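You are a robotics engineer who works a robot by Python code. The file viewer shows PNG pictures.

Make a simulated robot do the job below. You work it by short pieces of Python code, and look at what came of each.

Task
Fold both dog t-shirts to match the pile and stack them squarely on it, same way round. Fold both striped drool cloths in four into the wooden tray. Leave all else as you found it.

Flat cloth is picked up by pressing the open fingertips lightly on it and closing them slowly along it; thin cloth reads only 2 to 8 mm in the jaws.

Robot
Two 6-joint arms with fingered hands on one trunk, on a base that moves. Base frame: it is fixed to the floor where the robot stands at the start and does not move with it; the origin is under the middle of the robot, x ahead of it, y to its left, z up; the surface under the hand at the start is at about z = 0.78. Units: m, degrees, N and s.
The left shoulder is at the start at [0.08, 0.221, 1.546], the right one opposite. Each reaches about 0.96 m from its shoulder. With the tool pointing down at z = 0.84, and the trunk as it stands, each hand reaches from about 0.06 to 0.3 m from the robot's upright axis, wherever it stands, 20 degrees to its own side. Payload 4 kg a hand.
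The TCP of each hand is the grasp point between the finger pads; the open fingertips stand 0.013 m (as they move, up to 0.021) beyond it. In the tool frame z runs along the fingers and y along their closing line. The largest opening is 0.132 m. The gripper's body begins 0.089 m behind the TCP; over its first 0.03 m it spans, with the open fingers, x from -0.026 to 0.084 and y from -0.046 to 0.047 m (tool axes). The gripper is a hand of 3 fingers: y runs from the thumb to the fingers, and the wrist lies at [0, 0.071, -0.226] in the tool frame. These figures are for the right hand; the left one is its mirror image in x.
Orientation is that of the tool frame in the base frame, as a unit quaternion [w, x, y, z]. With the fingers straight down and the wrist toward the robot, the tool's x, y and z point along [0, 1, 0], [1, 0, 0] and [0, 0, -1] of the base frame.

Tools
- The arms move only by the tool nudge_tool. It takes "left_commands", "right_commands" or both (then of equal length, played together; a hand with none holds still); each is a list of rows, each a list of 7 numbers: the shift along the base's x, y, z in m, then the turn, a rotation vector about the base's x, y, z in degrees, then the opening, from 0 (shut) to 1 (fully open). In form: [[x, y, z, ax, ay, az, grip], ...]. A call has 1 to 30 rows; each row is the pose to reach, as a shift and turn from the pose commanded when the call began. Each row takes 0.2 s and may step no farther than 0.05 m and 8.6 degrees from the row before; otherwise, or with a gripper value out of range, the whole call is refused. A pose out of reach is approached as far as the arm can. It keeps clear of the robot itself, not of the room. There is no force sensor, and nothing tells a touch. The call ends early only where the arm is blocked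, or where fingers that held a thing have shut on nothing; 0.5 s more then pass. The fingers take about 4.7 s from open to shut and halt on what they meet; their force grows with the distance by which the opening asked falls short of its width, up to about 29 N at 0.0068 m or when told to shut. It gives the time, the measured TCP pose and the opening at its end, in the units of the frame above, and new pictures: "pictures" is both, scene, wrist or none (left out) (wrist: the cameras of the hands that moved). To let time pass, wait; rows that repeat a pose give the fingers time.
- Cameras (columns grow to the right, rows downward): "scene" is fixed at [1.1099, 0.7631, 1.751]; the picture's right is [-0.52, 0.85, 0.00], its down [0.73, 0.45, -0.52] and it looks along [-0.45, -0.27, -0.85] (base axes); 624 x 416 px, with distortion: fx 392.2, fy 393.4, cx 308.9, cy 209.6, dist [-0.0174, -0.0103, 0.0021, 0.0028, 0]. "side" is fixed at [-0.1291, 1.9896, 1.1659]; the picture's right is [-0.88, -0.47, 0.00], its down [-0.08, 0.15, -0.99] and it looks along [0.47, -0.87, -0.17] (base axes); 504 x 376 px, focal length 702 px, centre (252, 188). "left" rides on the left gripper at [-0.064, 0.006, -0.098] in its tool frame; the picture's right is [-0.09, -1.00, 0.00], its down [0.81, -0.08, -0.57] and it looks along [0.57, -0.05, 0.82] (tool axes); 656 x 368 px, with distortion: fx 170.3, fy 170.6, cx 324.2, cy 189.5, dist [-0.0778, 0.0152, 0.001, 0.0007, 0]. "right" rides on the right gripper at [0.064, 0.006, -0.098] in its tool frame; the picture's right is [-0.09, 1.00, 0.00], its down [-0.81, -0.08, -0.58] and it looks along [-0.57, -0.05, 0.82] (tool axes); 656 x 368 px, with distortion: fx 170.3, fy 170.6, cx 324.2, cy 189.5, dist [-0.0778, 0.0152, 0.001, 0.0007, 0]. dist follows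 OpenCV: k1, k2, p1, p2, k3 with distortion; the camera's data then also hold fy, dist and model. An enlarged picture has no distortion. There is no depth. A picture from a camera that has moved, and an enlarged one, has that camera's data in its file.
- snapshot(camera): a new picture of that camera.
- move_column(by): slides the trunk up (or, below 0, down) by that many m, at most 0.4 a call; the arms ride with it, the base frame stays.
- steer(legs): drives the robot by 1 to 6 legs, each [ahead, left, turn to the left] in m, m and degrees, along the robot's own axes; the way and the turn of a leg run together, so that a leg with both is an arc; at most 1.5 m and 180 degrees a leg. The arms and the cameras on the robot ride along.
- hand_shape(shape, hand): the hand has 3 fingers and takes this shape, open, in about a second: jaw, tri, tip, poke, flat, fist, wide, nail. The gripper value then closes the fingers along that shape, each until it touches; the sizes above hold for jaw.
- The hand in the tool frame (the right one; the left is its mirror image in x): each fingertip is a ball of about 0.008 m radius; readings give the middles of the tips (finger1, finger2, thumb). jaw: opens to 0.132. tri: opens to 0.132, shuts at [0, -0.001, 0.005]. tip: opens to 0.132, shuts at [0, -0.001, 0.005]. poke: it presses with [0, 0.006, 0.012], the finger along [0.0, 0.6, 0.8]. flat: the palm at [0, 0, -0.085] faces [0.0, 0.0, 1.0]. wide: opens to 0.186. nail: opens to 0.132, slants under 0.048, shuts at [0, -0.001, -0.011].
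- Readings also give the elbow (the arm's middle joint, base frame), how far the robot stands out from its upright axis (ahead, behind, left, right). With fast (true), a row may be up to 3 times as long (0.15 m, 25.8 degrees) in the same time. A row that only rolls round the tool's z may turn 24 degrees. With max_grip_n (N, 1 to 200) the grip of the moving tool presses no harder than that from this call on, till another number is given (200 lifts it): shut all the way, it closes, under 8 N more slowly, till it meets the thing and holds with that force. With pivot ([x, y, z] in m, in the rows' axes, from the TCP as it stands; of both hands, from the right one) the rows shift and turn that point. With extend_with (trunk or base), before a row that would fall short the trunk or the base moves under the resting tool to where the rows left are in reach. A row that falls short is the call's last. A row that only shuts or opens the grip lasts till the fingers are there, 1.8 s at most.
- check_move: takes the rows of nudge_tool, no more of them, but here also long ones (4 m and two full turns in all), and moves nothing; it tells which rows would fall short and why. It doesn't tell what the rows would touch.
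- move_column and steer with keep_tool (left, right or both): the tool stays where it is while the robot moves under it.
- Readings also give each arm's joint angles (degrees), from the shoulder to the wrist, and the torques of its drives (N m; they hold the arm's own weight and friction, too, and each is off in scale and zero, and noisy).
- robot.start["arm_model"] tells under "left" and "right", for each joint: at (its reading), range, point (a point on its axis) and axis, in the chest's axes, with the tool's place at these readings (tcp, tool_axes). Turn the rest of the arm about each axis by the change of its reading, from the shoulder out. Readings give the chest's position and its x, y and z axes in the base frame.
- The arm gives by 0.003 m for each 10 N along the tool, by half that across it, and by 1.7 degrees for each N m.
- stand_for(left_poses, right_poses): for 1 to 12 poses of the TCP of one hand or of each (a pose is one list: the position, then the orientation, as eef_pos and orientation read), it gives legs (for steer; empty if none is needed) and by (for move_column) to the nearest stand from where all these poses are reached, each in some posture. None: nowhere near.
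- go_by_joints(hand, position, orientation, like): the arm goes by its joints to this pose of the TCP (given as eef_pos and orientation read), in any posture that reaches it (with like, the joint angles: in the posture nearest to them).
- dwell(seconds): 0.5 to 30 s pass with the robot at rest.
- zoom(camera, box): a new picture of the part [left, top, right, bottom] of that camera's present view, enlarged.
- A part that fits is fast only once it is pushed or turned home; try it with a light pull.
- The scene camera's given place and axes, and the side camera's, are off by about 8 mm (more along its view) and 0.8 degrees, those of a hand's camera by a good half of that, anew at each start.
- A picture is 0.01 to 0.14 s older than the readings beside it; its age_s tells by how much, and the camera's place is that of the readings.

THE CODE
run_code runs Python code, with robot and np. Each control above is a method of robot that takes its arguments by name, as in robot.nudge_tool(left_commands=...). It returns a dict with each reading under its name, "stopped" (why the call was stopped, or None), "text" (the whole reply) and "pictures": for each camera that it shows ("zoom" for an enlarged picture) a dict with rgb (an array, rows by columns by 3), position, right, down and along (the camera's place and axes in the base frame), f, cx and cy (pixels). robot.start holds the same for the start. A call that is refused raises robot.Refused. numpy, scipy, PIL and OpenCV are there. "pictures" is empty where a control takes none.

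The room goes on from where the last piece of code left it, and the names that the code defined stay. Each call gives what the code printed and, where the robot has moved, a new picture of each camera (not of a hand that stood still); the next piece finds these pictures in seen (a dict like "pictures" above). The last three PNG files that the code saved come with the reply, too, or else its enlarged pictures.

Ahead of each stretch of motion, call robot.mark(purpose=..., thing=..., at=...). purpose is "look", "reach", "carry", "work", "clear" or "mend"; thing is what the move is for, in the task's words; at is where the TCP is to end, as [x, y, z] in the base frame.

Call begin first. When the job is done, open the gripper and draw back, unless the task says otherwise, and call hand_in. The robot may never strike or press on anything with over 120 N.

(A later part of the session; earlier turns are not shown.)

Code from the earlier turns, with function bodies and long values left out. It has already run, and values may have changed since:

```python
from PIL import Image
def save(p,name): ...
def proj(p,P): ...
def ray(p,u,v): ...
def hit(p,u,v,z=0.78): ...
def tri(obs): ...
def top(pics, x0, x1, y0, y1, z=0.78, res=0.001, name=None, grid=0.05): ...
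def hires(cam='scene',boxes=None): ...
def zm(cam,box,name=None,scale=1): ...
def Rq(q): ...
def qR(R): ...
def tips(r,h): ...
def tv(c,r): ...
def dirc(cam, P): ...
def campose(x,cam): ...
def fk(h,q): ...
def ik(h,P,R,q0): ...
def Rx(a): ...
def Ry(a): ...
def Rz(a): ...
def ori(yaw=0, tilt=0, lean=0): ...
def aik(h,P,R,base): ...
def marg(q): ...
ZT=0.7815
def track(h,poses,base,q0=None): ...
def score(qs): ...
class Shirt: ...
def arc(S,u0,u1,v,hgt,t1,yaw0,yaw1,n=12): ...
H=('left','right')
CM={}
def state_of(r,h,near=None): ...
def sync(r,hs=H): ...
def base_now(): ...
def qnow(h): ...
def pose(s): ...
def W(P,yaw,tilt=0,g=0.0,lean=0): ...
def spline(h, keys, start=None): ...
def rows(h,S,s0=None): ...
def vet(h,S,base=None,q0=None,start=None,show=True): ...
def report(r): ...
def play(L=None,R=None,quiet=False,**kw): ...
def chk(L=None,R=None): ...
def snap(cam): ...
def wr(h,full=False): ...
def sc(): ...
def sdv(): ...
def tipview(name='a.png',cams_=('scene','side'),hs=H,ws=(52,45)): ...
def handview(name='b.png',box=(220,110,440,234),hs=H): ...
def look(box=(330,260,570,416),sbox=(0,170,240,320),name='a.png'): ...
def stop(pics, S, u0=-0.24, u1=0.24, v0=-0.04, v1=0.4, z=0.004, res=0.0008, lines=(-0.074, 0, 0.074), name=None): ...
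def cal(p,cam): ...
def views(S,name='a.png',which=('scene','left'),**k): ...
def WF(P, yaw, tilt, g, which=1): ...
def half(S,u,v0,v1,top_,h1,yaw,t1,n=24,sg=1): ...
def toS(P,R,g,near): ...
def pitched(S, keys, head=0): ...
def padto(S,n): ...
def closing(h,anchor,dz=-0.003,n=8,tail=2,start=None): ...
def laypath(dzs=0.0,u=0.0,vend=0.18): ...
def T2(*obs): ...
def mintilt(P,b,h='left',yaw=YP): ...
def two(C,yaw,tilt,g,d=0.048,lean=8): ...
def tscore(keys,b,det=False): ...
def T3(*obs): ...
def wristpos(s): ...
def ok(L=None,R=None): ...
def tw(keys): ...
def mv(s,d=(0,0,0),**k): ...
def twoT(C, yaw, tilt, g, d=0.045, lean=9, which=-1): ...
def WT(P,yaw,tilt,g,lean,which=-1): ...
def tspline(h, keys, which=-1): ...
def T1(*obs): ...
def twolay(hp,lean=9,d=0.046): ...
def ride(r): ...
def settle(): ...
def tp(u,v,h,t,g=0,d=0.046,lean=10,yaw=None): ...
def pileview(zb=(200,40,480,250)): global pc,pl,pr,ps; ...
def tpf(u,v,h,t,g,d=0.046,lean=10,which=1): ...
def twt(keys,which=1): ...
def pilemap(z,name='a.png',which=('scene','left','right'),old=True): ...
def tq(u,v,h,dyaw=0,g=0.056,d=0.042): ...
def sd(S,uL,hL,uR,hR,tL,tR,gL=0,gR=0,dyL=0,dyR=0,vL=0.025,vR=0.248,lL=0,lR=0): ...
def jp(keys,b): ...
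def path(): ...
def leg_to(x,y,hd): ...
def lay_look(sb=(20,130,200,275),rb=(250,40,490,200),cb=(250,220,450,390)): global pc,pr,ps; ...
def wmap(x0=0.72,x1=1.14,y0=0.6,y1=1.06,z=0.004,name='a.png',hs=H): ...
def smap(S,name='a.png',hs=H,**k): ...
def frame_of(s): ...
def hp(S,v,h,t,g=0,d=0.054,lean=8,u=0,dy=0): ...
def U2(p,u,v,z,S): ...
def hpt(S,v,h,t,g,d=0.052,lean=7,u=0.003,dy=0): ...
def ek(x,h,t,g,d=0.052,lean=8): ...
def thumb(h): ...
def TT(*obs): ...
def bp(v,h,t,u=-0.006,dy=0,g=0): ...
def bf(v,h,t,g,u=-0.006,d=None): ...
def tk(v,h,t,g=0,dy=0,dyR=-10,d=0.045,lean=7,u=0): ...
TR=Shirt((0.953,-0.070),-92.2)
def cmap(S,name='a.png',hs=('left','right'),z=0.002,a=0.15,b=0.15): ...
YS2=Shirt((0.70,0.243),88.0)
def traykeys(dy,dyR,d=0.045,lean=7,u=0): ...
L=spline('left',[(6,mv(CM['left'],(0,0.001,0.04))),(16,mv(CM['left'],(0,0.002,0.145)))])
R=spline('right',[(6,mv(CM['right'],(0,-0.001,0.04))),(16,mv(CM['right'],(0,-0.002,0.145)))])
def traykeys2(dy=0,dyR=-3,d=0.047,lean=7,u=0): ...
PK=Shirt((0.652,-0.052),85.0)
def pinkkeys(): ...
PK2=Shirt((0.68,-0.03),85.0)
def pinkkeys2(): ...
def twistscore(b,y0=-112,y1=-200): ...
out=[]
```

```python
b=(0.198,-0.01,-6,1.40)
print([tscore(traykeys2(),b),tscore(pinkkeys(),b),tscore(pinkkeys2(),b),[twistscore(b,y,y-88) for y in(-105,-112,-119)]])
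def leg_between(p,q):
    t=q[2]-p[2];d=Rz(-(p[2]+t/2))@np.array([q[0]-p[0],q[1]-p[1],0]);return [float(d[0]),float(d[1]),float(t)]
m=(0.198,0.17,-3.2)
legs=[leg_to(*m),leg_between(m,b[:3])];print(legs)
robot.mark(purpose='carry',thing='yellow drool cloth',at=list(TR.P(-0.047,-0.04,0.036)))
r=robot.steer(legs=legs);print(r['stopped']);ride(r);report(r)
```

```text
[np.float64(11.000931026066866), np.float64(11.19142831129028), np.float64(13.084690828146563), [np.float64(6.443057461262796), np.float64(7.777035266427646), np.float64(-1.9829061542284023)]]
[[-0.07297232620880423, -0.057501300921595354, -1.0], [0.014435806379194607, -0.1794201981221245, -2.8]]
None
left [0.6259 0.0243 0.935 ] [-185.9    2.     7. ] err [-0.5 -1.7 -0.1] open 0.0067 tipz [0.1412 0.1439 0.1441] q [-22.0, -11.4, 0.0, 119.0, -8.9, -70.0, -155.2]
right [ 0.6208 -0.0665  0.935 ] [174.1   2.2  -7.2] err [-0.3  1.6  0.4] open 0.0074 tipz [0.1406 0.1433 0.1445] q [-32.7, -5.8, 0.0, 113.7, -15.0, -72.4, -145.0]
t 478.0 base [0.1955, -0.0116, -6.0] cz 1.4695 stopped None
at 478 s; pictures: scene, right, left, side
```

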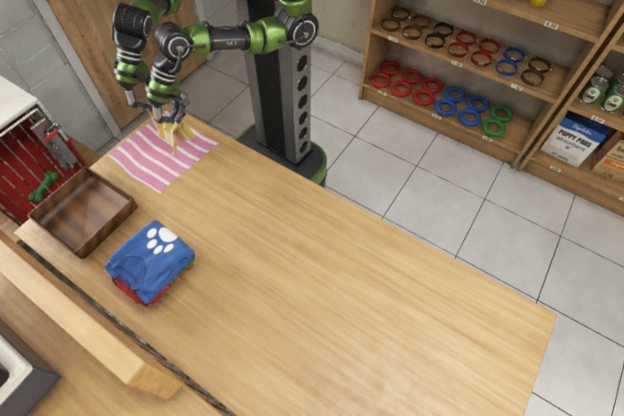

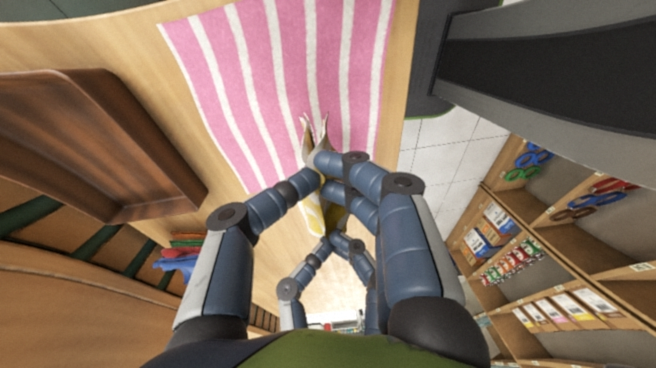

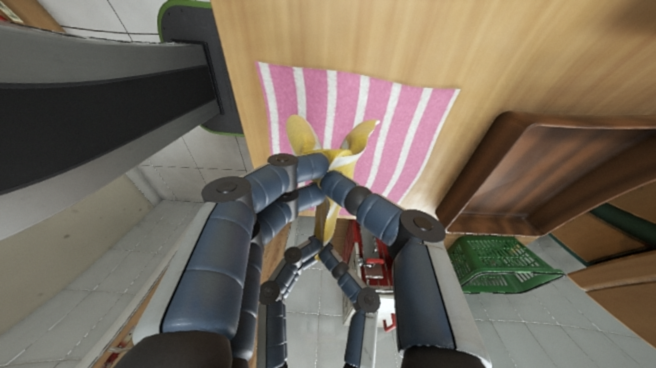

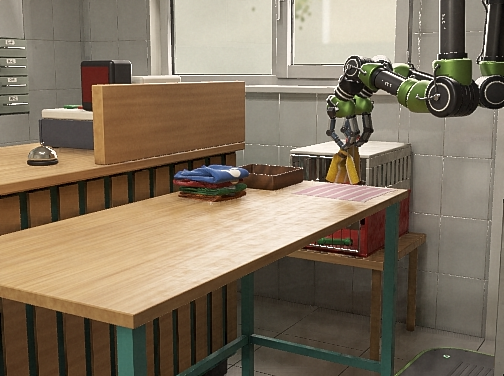

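```python
r=robot.move_column(by=-0.065,keep_tool='both');print(r['stopped']);ride(r);report(r)
def tk2(v,h,t,g=0,d=0.047,lean=7,u=0,yo=-2.6):
    a,b=two(TR.P(u,v,h),177.8,t,g,d,lean);a[3]+=yo;b[3]+=yo;return a,b
L,R=tw([(9,tk2(-0.17,0.19,-8,u=-0.012)),(17,tk2(0.0,0.195,-32)),(26,tk2(0.085,0.175,-46))])
vet('left',L);vet('right',R);ok(L,R);play(L,R)
zm('side',[200,115,320,205],'a.png',scale=2);zm('scene',[10,120,160,265],'b.png');handview('c.png',box=(180,70,480,260))
```

```text
None
left [0.6262 0.0234 0.9353] [-185.9    1.9    6.9] err [-0.5 -1.7 -0.1] open 0.0067 tipz [0.1415 0.1442 0.1444] q [-22.2, -8.3, 0.0, 127.5, -8.6, -81.4, -156.8]
right [ 0.6207 -0.0662  0.9351] [174.    2.1  -7.1] err [-0.3  1.6  0.4] open 0.0074 tipz [0.1407 0.1434 0.1446] q [-32.8, -2.8, 0.0, 121.9, -14.6, -83.2, -147.8]
t 479.8 base [0.1955, -0.0116, -6.0] cz 1.4047 stopped None
left step 0.024 3.6 margin [86. 58. 20. 86. 34. 13.] min|q5| 15.0 dq 10.0 end [-14.  31.  58. -78. -15. -94.]
right step 0.025 3.6 margin [74. 63. 26. 75. 32. 15.] min|q5| 17.0 dq 11.0 end [-18.  35.  51. -89. -17. -83.]
left [ 1.0391 -0.0294  0.9548] [-185.2  -46.1    7. ] err [-0.6 -3.1 -1.7] open 0.0066 tipz [0.157  0.1593 0.1684] q [-14.5, 29.9, 0.0, 60.3, -75.0, -15.4, -97.6]
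right [ 1.0363 -0.1175  0.9554] [175.7 -45.7  -7.2] err [ 0.2  2.7 -1.1] open 0.007 tipz [0.1574 0.1593 0.1702] q [-18.4, 34.1, 0.0, 53.6, -83.0, -16.2, -88.9]
t 485.8 base [0.1955, -0.0116, -6.0] cz 1.4047 stopped None
at 486 s; pictures: scene, right, left, side, a.png, b.png, c.png
```

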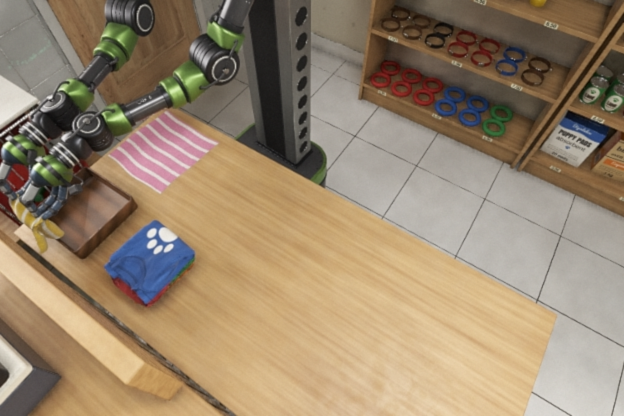

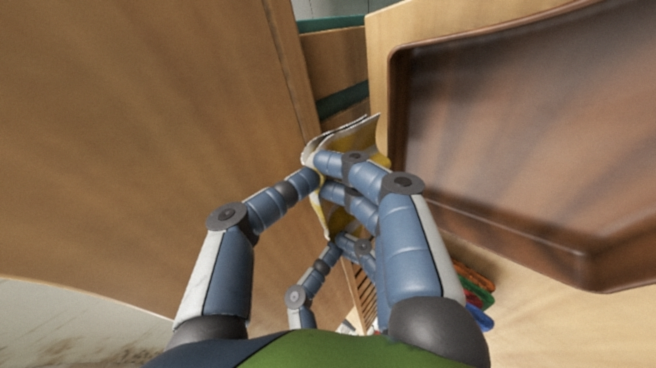

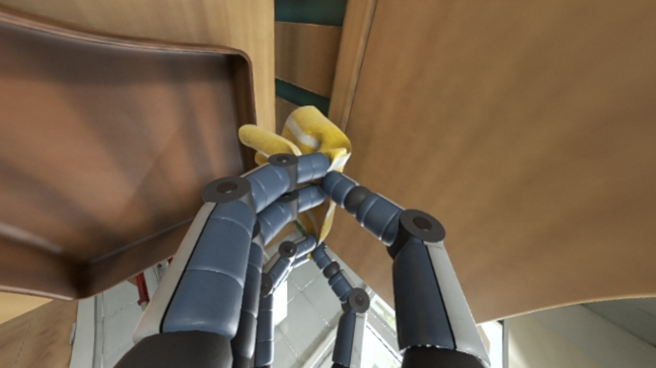

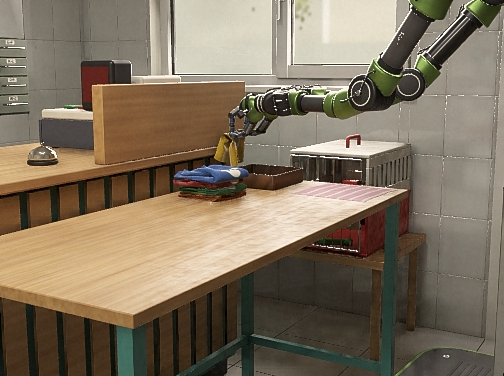

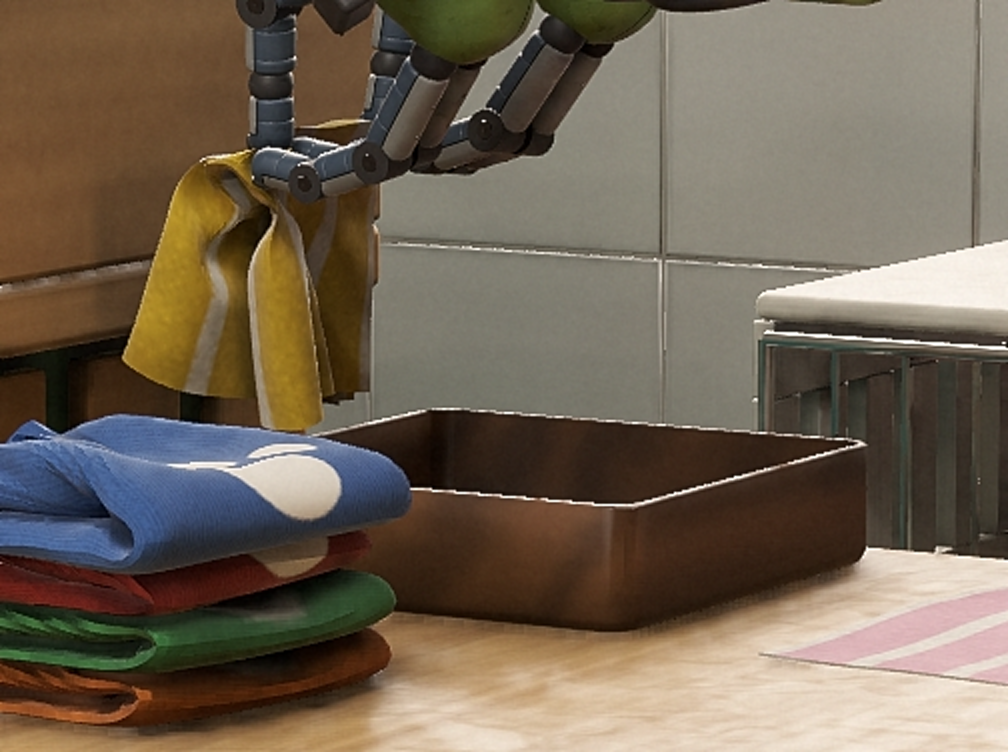

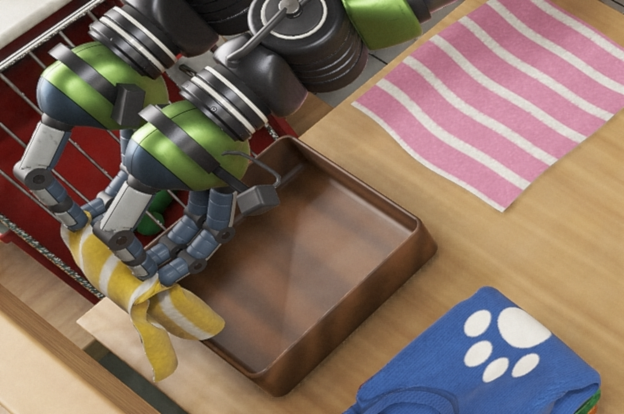

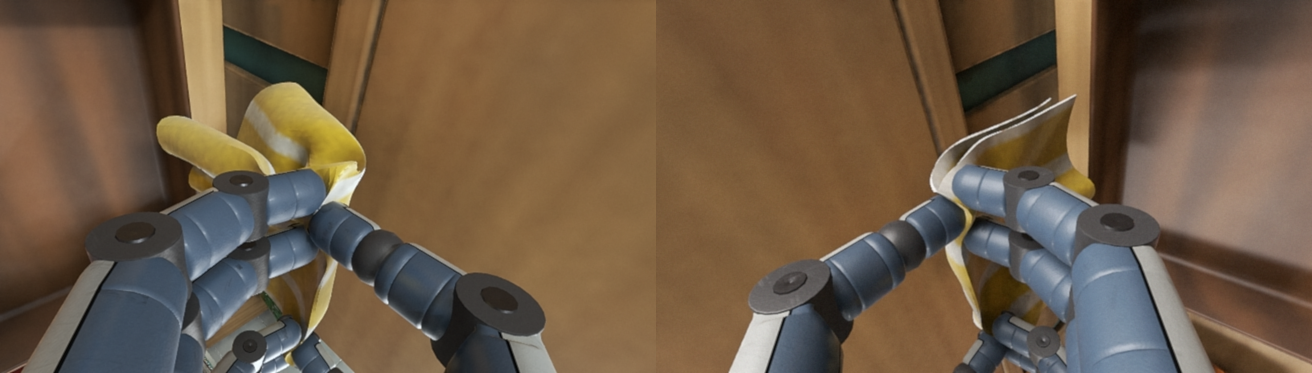

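```python
ps=zm('side',[200,115,320,205]);pc=zm('scene',[10,120,160,265])
print(ps['rgb'].shape,pc['rgb'].shape)
```

```text
(376, 504, 3) (414, 624, 3)
at 486 s; pictures: 1797_zoom.png, 1798_zoom.png
```

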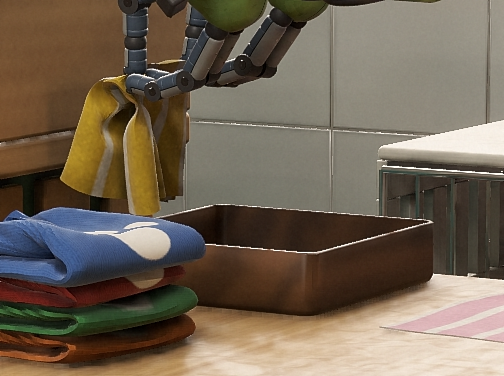

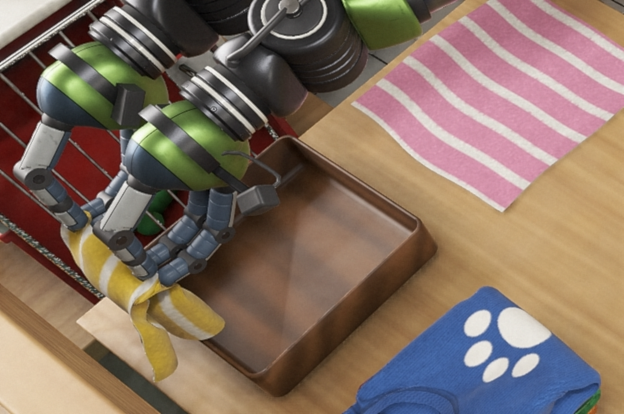

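```python
cs,cc=cal(ps,'side'),cal(pc,'scene')
for n,a,b_ in [('near leg near',(161,211),(224,322)),('near leg far',(131,212),(203,340)),('far leg far',(61,178),(158,381)),('tray near-left rim',(308,253),(418,218)),('left tip',(131,82),(143,275))]:
    X,e=tri([(cs,*a),(cc,*b_)]);print(n,X.round(3),round(X[2]-ZT,3),np.round(TR.uv(X),3),np.round(e,4))
def fmodel(g):
    k=g/2
    P=[((0.012+max(k-0.0035,0),0.005),0.009),((0.030+0.85*k,-0.002),0.009),((0.045+0.5*k,-0.03),0.010),((0.038,-0.07),0.013),((0.035,-0.10),0.013)]
    out=[]
    for (a,ra),(b,rb) in zip(P[:-1],P[1:]):
        for t in np.linspace(0,1,6):
            y,z=np.array(a)*(1-t)+np.array(b)*t;r_=ra*(1-t)+rb*t
            out+= [(0.012,y,z,r_),(-0.012,y,z,r_),(0,-y,z,r_)]
    return np.array(out)
def trayclear(S):
    res=[]
    for s in S:
        P,Rm=pose(s);F=fmodel(s[6]);X=P+F[:,:3]@Rm.T
        uv=np.array([TR.uv(x) for x in X]);hh=X[:,2]-ZT
        m=np.abs(uv).max(1);dh=np.maximum(np.abs(m-0.102)-0.002,0);dv=np.maximum(hh-0.049,0)
        res.append((np.min(np.hypot(dh,dv)-F[:,3]),np.min(hh-F[:,3])))
    return np.array(res)
K1=[(5,tk2(0.122,0.172,-46)),(11,tk2(0.124,0.128,-46))]
K2=[(7,tk2(0.075,0.098,-46)),(13,tk2(0.025,0.077,-45)),(19,tk2(-0.012,0.060,-37)),(26,tk2(-0.036,0.044,-20))]
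L,R=tw(K1+[(k+11,a) for k,a in K2])
vet('left',L);vet('right',R);print(trayclear(L).round(3).T);print(trayclear(R).round(3).T)
```

```text
near leg near [ 1.03 -0.04  0.84] 0.059 [-0.033  0.076] [0.0045 0.0045]
near leg far [ 1.055 -0.04   0.839] 0.057 [-0.034  0.101] [0.0017 0.0017]
far leg far [ 1.106 -0.015  0.867] 0.085 [-0.061  0.15 ] [0.0009 0.0009]
tray near-left rim [0.855 0.03  0.832] 0.051 [-0.097 -0.102] [0.0032 0.0032]
left tip [ 1.049 -0.035  0.947] 0.165 [-0.039  0.094] [0.0013 0.0013]
left step 0.011 3.3 margin [90. 75. 13. 17. 87. 27.] min|q5| 14.0 dq 12.0 end [ -15.   22.   64.  -23.  -28. -145.]
right UNREACHABLE 0.011 3.3
[[0.1   0.098 0.095 0.094 0.092 0.089 0.083 0.074 0.064 0.055 0.048 0.043
  0.039 0.036 0.035 0.035 0.036 0.037 0.04  0.038 0.037 0.035 0.034 0.033
  0.032 0.031 0.031 0.03  0.027 0.023 0.019 0.015 0.012 0.008 0.006 0.004
  0.004]
 [0.144 0.144 0.143 0.143 0.141 0.138 0.132 0.123 0.113 0.104 0.097 0.092
  0.088 0.083 0.079 0.075 0.071 0.067 0.064 0.06  0.057 0.053 0.05  0.047
  0.044 0.041 0.039 0.037 0.035 0.033 0.031 0.03  0.028 0.027 0.026 0.025
  0.025]]
[[0.101 0.098 0.095 0.094 0.092 0.089 0.083 0.074 0.064 0.055 0.048 0.043
  0.039 0.036 0.035 0.036 0.036 0.038 0.041 0.04  0.039 0.037 0.037 0.036
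  0.035 0.035 0.034 0.031 0.026 0.022 0.018 0.014 0.011 0.007 0.005 0.003
  0.003]
 [0.144 0.144 0.143 0.143 0.141 0.138 0.132 0.123 0.113 0.104 0.097 0.092
  0.088 0.083 0.079 0.075 0.071 0.067 0.064 0.06  0.057 0.053 0.05  0.047
  0.044 0.041 0.039 0.037 0.035 0.033 0.031 0.03  0.028 0.027 0.026 0.025
  0.025]]
at 486 s; pictures: none, as the robot has not moved
```

```python
def tks(vl,vr,h,t,g=0,d=0.047,lean=7,u=0,yo=-2.6):
    # skewed: the whole pair is turned about its middle
    an=-np.degrees(np.arcsin((vl-vr)/(2*d)))
    a,b=two(TR.P(u,(vl+vr)/2,h),177.8+an,t,g,d,lean);a[3]+=yo-an*0.5;b[3]+=yo-an*0.5;return a,b
for vl,vr,t in [(0.122,0.105,-46),(0.122,0.105,-50),(0.124,0.11,-50),(0.122,0.10,-50),(0.12,0.10,-46)]:
    K1=[(5,tks(vl,vr,0.172,t)),(11,tks(vl,vr-0.002,0.13,t))]
    K2=[(7,tks(0.078,0.07,0.098,-47)),(13,tk2(0.025,0.077,-45)),(19,tk2(-0.012,0.060,-37)),(26,tk2(-0.034,0.044,-20))]
    L,R=tw(K1+[(k+11,a) for k,a in K2]);print(vl,vr,t)
    vet('left',L);vet('right',R)
```

```text
0.122 0.105 -46
left step 0.011 3.3 margin [90. 79. 23.  5. 87. 27.] min|q5| 8.0 dq 13.0 end [ -15.   22.   64.  -23.  -28. -145.]
right UNREACHABLE 0.009 3.3
0.122 0.105 -50
left step 0.011 3.3 margin [90. 78. 18.  0. 87. 27.] min|q5| 11.0 dq 19.0 end [ -15.   22.   64.  -23.  -28. -145.]
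right UNREACHABLE 0.009 3.3
0.124 0.11 -50
left step 0.012 3.3 margin [90. 76. 12.  1. 87. 27.] min|q5| 12.0 dq 18.0 end [ -15.   22.   64.  -23.  -28. -145.]
right UNREACHABLE 0.009 3.3
0.122 0.1 -50
left step 0.011 3.3 margin [90. 79. 18. -4. 87. 27.] min|q5| 10.0 dq 23.0 end [ -15.   22.   64.  -23.  -28. -145.]
right UNREACHABLE 0.009 3.3
0.12 0.1 -46
left step 0.01 3.3 margin [90. 81. 25.  2. 87. 27.] min|q5| 6.0 dq 14.0 end [ -15.   22.   64.  -23.  -28. -145.]
right UNREACHABLE 0.009 3.3
at 486 s; pictures: none, as the robot has not moved
```

```python
b=base_now()
for cz in (1.4047,1.37,1.34,1.31):
    bb=b[:3]+(cz,);print('cz',cz)
    for v,h,t in [(0.085,0.175,-46),(0.122,0.172,-46),(0.124,0.128,-46),(0.075,0.098,-46),(0.025,0.077,-45),(-0.012,0.06,-37),(-0.034,0.044,-20)]:
        k=tk2(v,h,t);o=[aik(hh,*pose(s),bb) for hh,s in zip(H,k)]
        print((v,h,t),[ (np.round(a[0][0]).astype(int).tolist() if a[0] else None,round(float(a[1]),3)) for a in o])
```

```text
cz 1.4047
(0.085, 0.175, -46) [([-14, 31, 58, -78, -15, -94], 0.663), ([-18, 35, 51, -89, -17, -83], 0.679)]
(0.122, 0.172, -46) [([-13, 39, 43, -105, -14, -67], 0.695), ([-17, 46, 30, -121, -18, -50], 0.712)]
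(0.124, 0.128, -46) [([-13, 47, 20, -143, -23, -27], 0.719), (None, 0.736)]
(0.075, 0.098, -46) [([-14, 33, 41, -127, -19, -43], 0.698), ([-19, 40, 29, -135, -24, -35], 0.713)]
(0.025, 0.077, -45) [([-16, 24, 54, -114, -18, -57], 0.673), ([-20, 28, 47, -118, -20, -52], 0.687)]
(-0.012, 0.06, -37) [([-17, 19, 63, -73, -16, -97], 0.652), ([-20, 22, 58, -79, -17, -90], 0.665)]
(-0.034, 0.044, -20) [([-15, 22, 64, -23, -28, -145], 0.649), ([-18, 25, 59, -26, -27, -142], 0.662)]
cz 1.37
(0.085, 0.175, -46) [([-14, 30, 65, -59, -17, -114], 0.645), ([-18, 34, 59, -69, -18, -104], 0.662)]
(0.122, 0.172, -46) [([-13, 38, 52, -76, -14, -96], 0.678), ([-17, 43, 42, -92, -16, -79], 0.696)]
(0.124, 0.128, -46) [([-13, 41, 39, -114, -15, -57], 0.701), ([-17, 50, 22, -132, -21, -38], 0.718)]
(0.075, 0.098, -46) [([-14, 30, 52, -104, -16, -68], 0.678), ([-19, 35, 44, -112, -18, -58], 0.694)]
(0.025, 0.077, -45) [([-16, 22, 63, -92, -17, -80], 0.651), ([-20, 25, 57, -97, -18, -74], 0.666)]
(-0.012, 0.06, -37) [([-17, 18, 70, -55, -19, -116], 0.63), ([-20, 21, 66, -60, -19, -111], 0.643)]
(-0.034, 0.044, -20) [([-15, 21, 71, -19, -34, -149], 0.629), ([-18, 24, 66, -21, -33, -147], 0.642)]
cz 1.34
(0.085, 0.175, -46) [([-14, 30, 70, -47, -20, -127], 0.632), ([-18, 34, 64, -56, -20, -118], 0.649)]
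(0.122, 0.172, -46) [([-13, 37, 58, -58, -16, -115], 0.665), ([-17, 42, 50, -72, -17, -101], 0.683)]
(0.124, 0.128, -46) [([-13, 39, 48, -89, -14, -84], 0.686), ([-17, 45, 37, -105, -16, -66], 0.704)]
(0.075, 0.098, -46) [([-14, 29, 59, -82, -15, -90], 0.661), ([-19, 33, 52, -92, -17, -80], 0.677)]
(0.025, 0.077, -45) [([-16, 21, 69, -74, -17, -99], 0.633), ([-20, 24, 64, -80, -18, -92], 0.648)]
(-0.012, 0.06, -37) [([-17, 17, 76, -45, -23, -127], 0.611), ([-20, 20, 72, -49, -23, -123], 0.625)]
(-0.034, 0.044, -20) [([-15, 21, 76, -17, -39, -152], 0.612), ([-18, 24, 72, -19, -38, -150], 0.626)]
cz 1.31
(0.085, 0.175, -46) [([-14, 31, 74, -39, -24, -135], 0.619), ([-18, 34, 68, -46, -23, -128], 0.637)]
(0.122, 0.172, -46) [([-13, 37, 62, -46, -19, -128], 0.653), ([-17, 42, 55, -57, -19, -116], 0.671)]
(0.124, 0.128, -46) [([-13, 38, 54, -67, -15, -106], 0.673), ([-17, 43, 46, -82, -16, -90], 0.691)]
(0.075, 0.098, -46) [([-14, 29, 65, -64, -17, -109], 0.646), ([-19, 32, 59, -74, -18, -99], 0.662)]
(0.025, 0.077, -45) [([-16, 20, 75, -59, -19, -114], 0.616), ([-20, 24, 70, -65, -20, -108], 0.631)]
(-0.012, 0.06, -37) [([-17, 17, 81, -37, -27, -135], 0.594), ([-20, 20, 77, -41, -26, -131], 0.608)]
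(-0.034, 0.044, -20) [([-15, 22, 81, -16, -43, -154], 0.596), ([-18, 24, 76, -17, -42, -153], 0.611)]
at 486 s; pictures: none, as the robot has not moved
```

```python
L,R=tw([(6,tks(0.123,0.111,0.173,-46))]);vet('left',L);vet('right',R);ok(L,R);play(L,R,quiet=True)
r=robot.move_column(by=-0.045);print(r['stopped']);ride(r);report(r)
zm('side',[200,115,320,205],'a.png',scale=2);zm('scene',[0,130,130,260],'b.png');handview('c.png',box=(180,70,480,260))
```

```text
left step 0.009 0.9 margin [ 93.  85.  42.  54. 100.  78.] min|q5| 9.0 dq 9.0 end [ -12.   39.   44. -110.   -9.  -62.]
right step 0.006 0.9 margin [88. 81. 34. 57. 93. 89.] min|q5| 17.0 dq 5.0 end [ -19.   43.   36. -107.  -22.  -63.]
None
left [ 1.0776 -0.031   0.9079] [-188.5  -46.1    7.1] err [ 0.  -2.6 -2.3] open 0.0066 tipz [0.1101 0.1124 0.1215] q [-12.1, 38.0, 0.0, 46.2, -102.9, -9.3, -69.3]
right [ 1.0627 -0.118   0.9086] [171.8 -45.7  -7.1] err [ 0.4  2.8 -1.3] open 0.007 tipz [0.1106 0.1125 0.1234] q [-19.2, 42.0, 0.0, 39.2, -101.8, -21.2, -68.7]
t 489.4 base [0.1955, -0.0116, -6.0] cz 1.36 stopped None
at 490 s; pictures: scene, right, left, side, a.png, b.png, c.png
```

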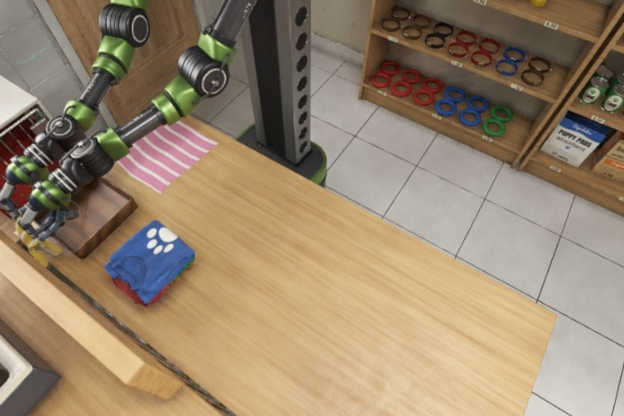

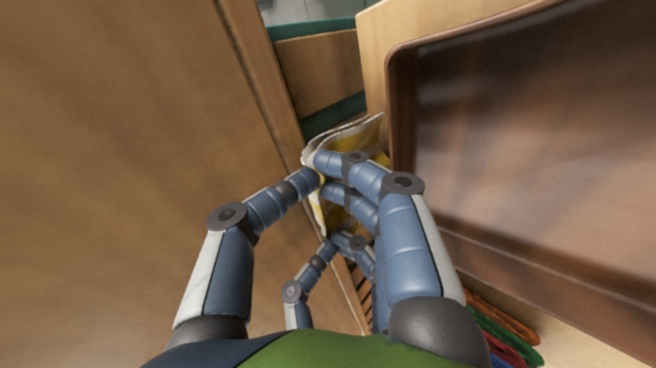

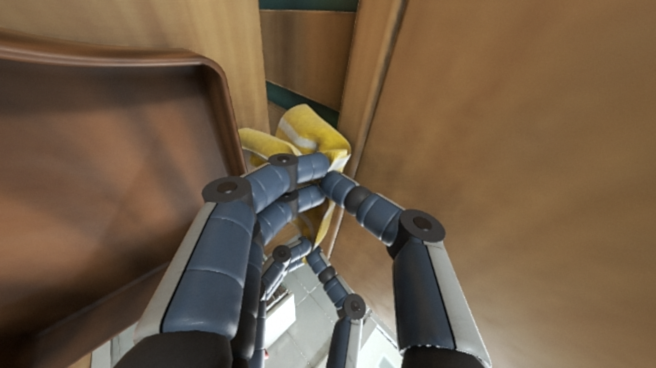

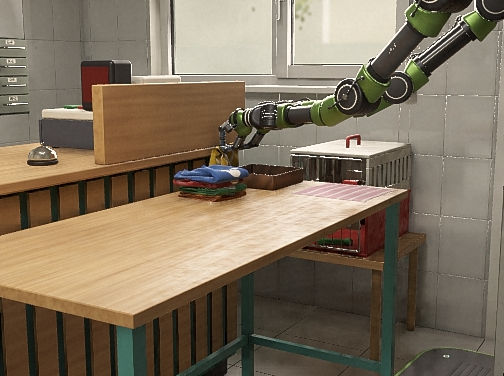

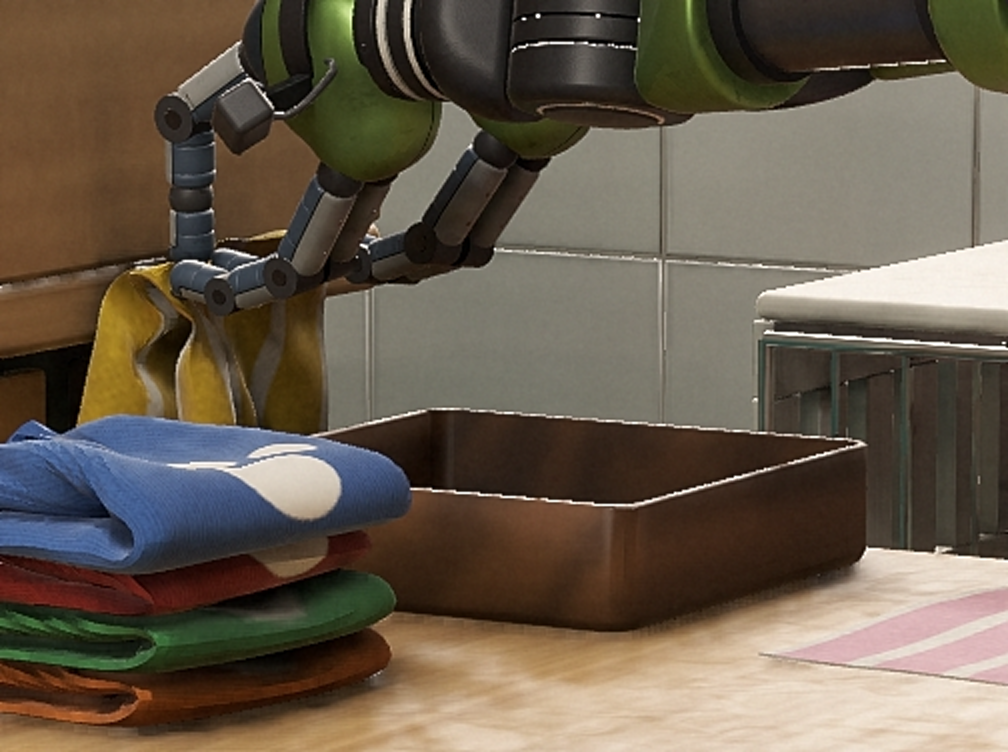

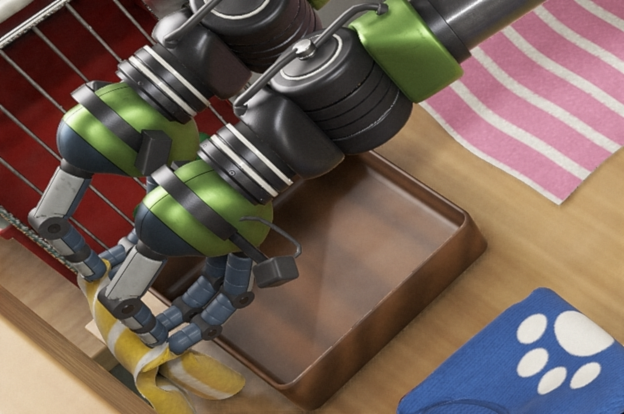

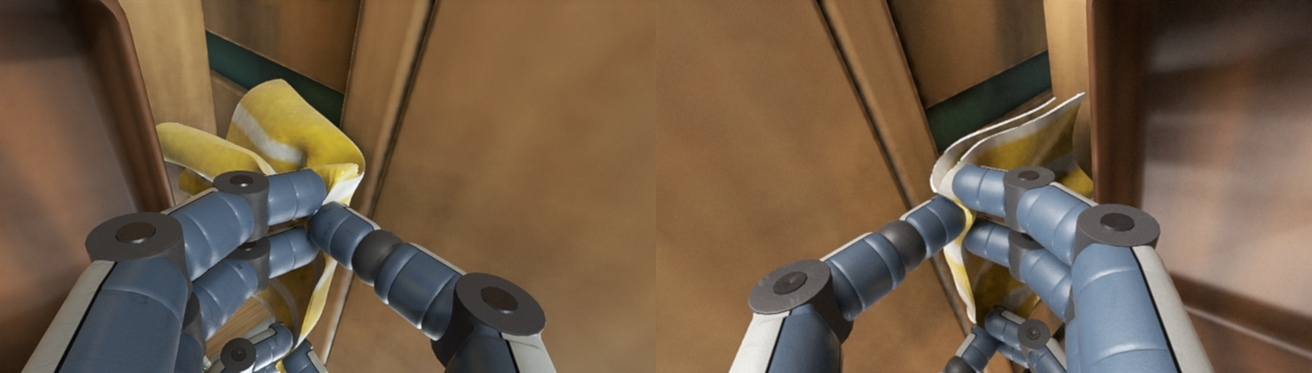

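```python
K2=[(7,tks(0.075,0.070,0.100,-46)),(13,tk2(0.025,0.077,-45)),(20,tk2(-0.012,0.060,-37)),(28,tk2(-0.033,0.045,-22))]
L,R=tw(K2);vet('left',L);vet('right',R);print(trayclear(L).min(0),trayclear(R).min(0));ok(L,R);play(L,R)
zm('side',[200,115,320,205],'a.png',scale=2);zm('scene',[15,150,150,265],'b.png');handview('c.png',box=(130,40,530,266))
```

```text
left step 0.011 2.5 margin [90. 84. 42. 54. 81. 24.] min|q5| 10.0 dq 6.0 end [ -15.   20.   73.  -21.  -34. -148.]
right step 0.009 2.5 margin [87. 81. 34. 57. 82. 26.] min|q5| 18.0 dq 6.0 end [ -19.   23.   69.  -23.  -33. -146.]
[0.00565963 0.02522368] [0.00453792 0.02522368]
left [ 0.9213 -0.0236  0.825 ] [-185.1  -22.1    6.9] err [-0.5 -1.8 -1.5] open 0.0064 tipz [0.0288 0.0312 0.037 ] q [-15.7, 19.9, 0.0, 74.4, -20.9, -34.2, -148.6]
right [ 0.9177 -0.113   0.8255] [175.6 -22.   -7.4] err [-0.5  2.7 -1. ] open 0.007 tipz [0.0287 0.0307 0.0379] q [-18.7, 22.7, 0.0, 70.3, -21.7, -33.1, -147.0]
t 495.6 base [0.1955, -0.0116, -6.0] cz 1.36 stopped None
at 496 s; pictures: scene, right, left, side, a.png, b.png, c.png
```

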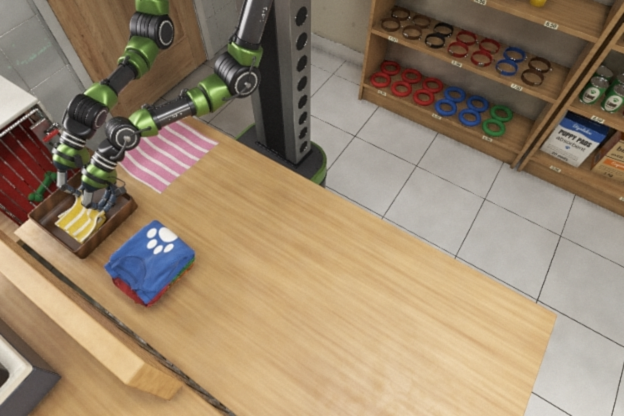

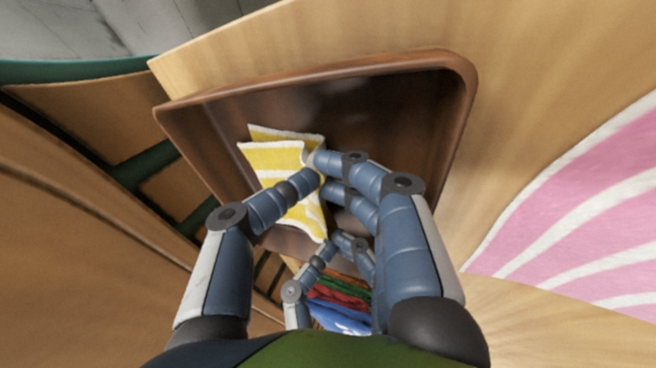

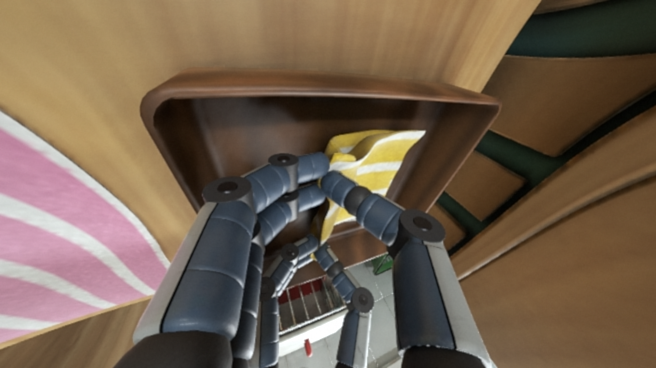

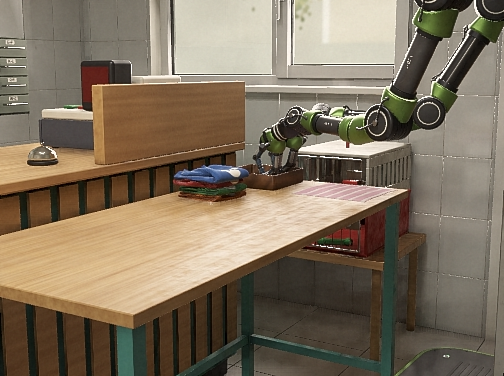

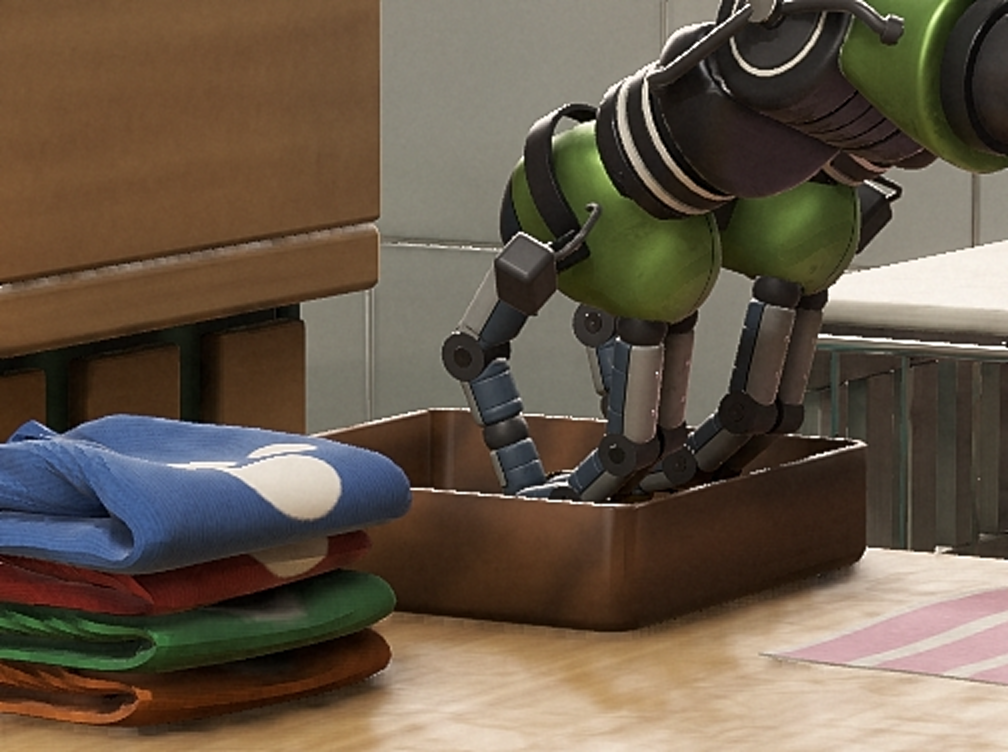

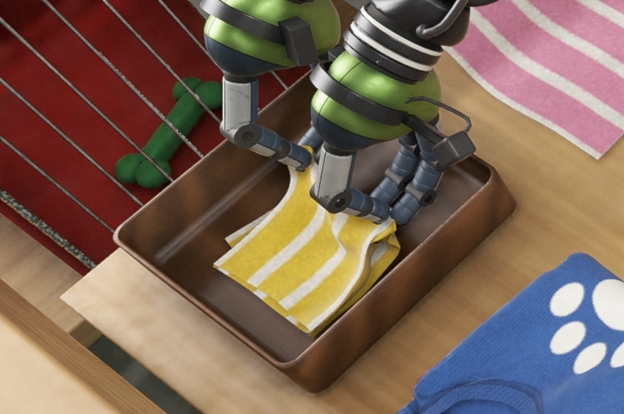

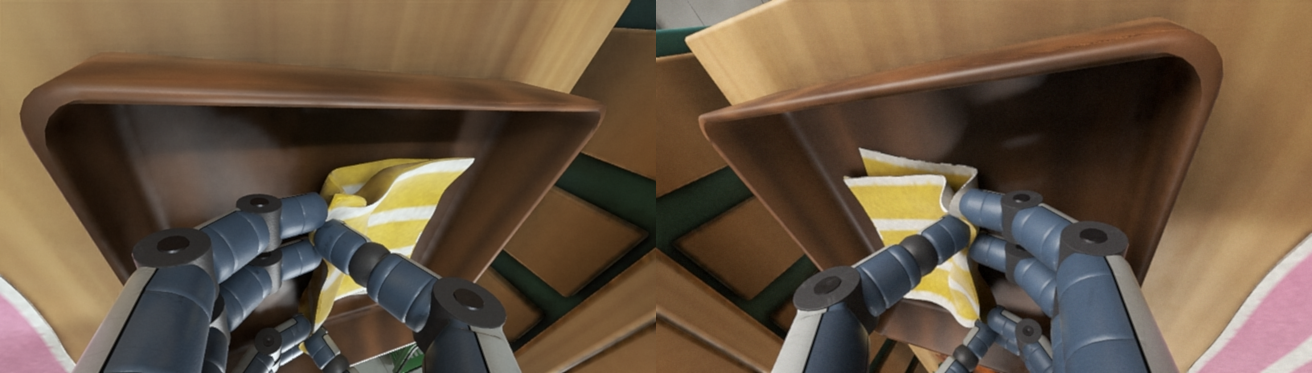

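```python
cmap(TR,'a.png',hs=('scene','left','right'),z=0.01,a=0.12,b=0.12)
zm('scene',[45,185,115,245],'b.png',scale=2);handview('c.png',box=(300,100,450,250),hs=('left',));
zm('right',[210,100,360,250],'d.png')
Image.fromarray(np.hstack([np.array(Image.open('c.png')),np.array(Image.open('d.png'))])).save('c.png')
import os;os.remove('d.png')
```

```text
at 496 s; pictures: a.png, b.png, c.png
```

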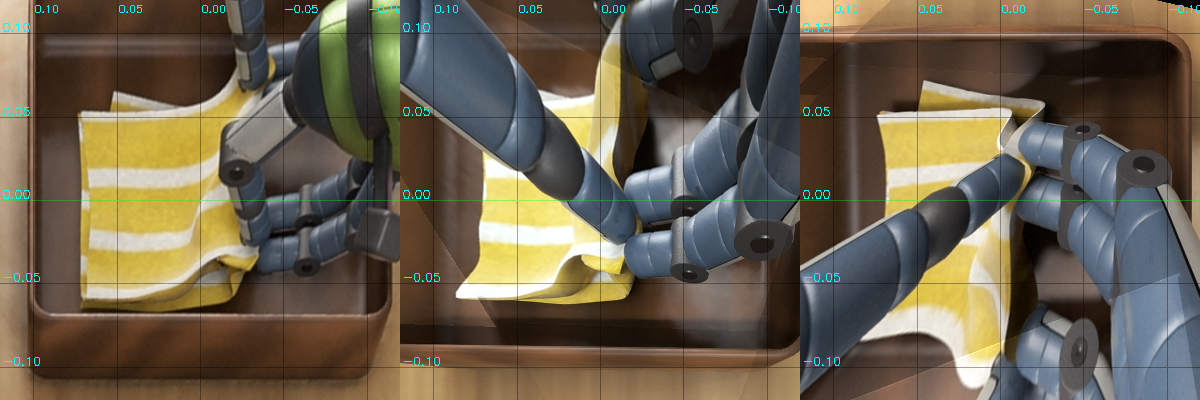

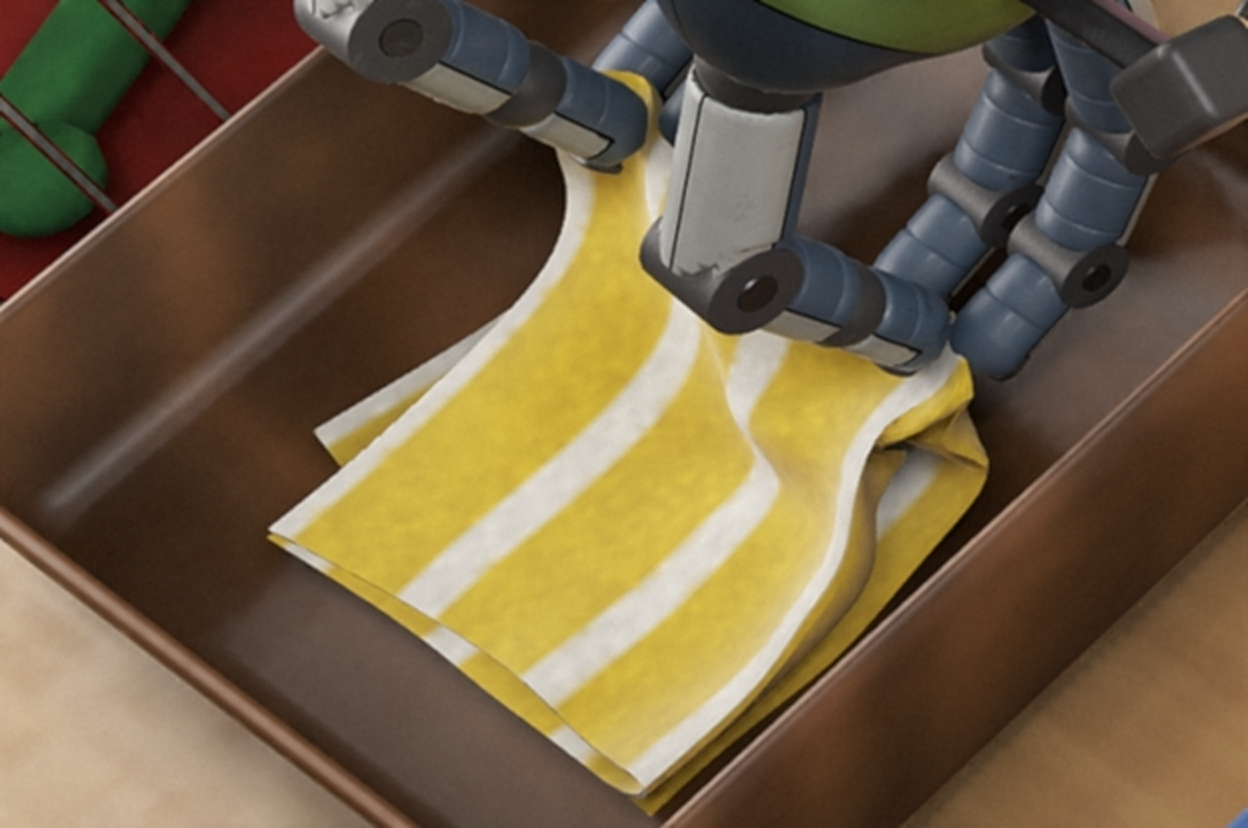

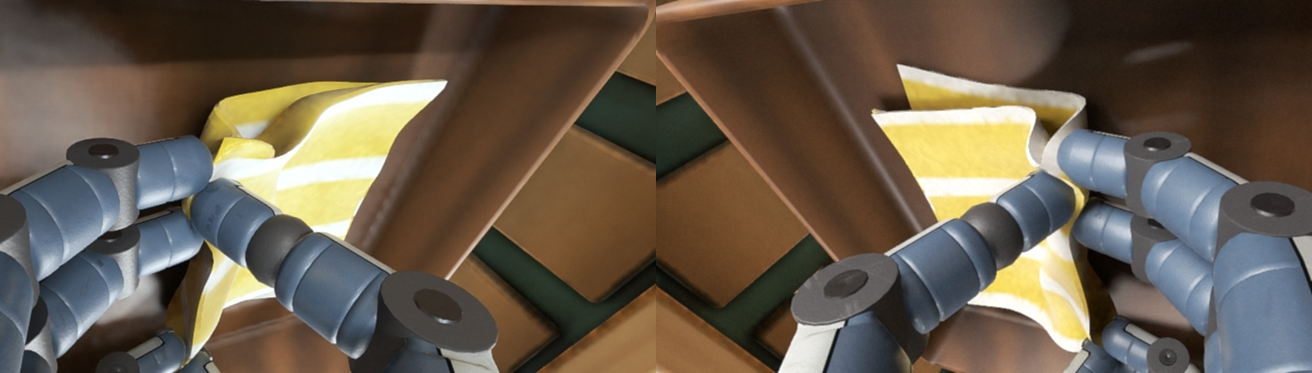

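```python
robot.mark(purpose='mend',thing='yellow drool cloth',at=list(TR.P(-0.047,-0.033,0.045)))
K=[(6,tk2(-0.018,0.072,-38)),(11,tk2(0.006,0.108,-46)),(15,tk2(0.032,0.126,-46)),(20,tk2(0.054,0.126,-46))]
L,R=tw(K);vet('left',L);vet('right',R);print(trayclear(L).min(0),trayclear(R).min(0));ok(L,R);play(L,R)
zm('side',[200,115,320,205],'a.png',scale=2);zm('scene',[15,165,120,255],'b.png');handview('c.png',box=(200,70,460,230))
```

```text
left step 0.009 3.6 margin [90. 82. 65. 94. 81. 24.] min|q5| 17.0 dq 7.0 end [ -15.   25.   67.  -70.  -17. -103.]
right step 0.009 3.6 margin [86. 85. 59. 86. 82. 26.] min|q5| 18.0 dq 8.0 end [-19.  29.  61. -78. -18. -94.]
[0.0062444  0.02600018] [0.00513665 0.02600018]
left [ 1.0072 -0.0273  0.9058] [-185.1  -46.     6.9] err [-1.6 -2.2 -1.7] open 0.0062 tipz [0.1081 0.1103 0.1194] q [-15.5, 24.3, 0.0, 68.6, -67.5, -17.3, -105.5]
right [ 1.0043 -0.1162  0.9059] [175.8 -45.9  -7.1] err [-0.9  2.8 -1.6] open 0.007 tipz [0.1079 0.1098 0.1207] q [-19.2, 27.8, 0.0, 63.1, -74.3, -17.5, -98.1]
t 500.2 base [0.1955, -0.0116, -6.0] cz 1.36 stopped None
at 500 s; pictures: scene, right, left, side, a.png, b.png, c.png
```

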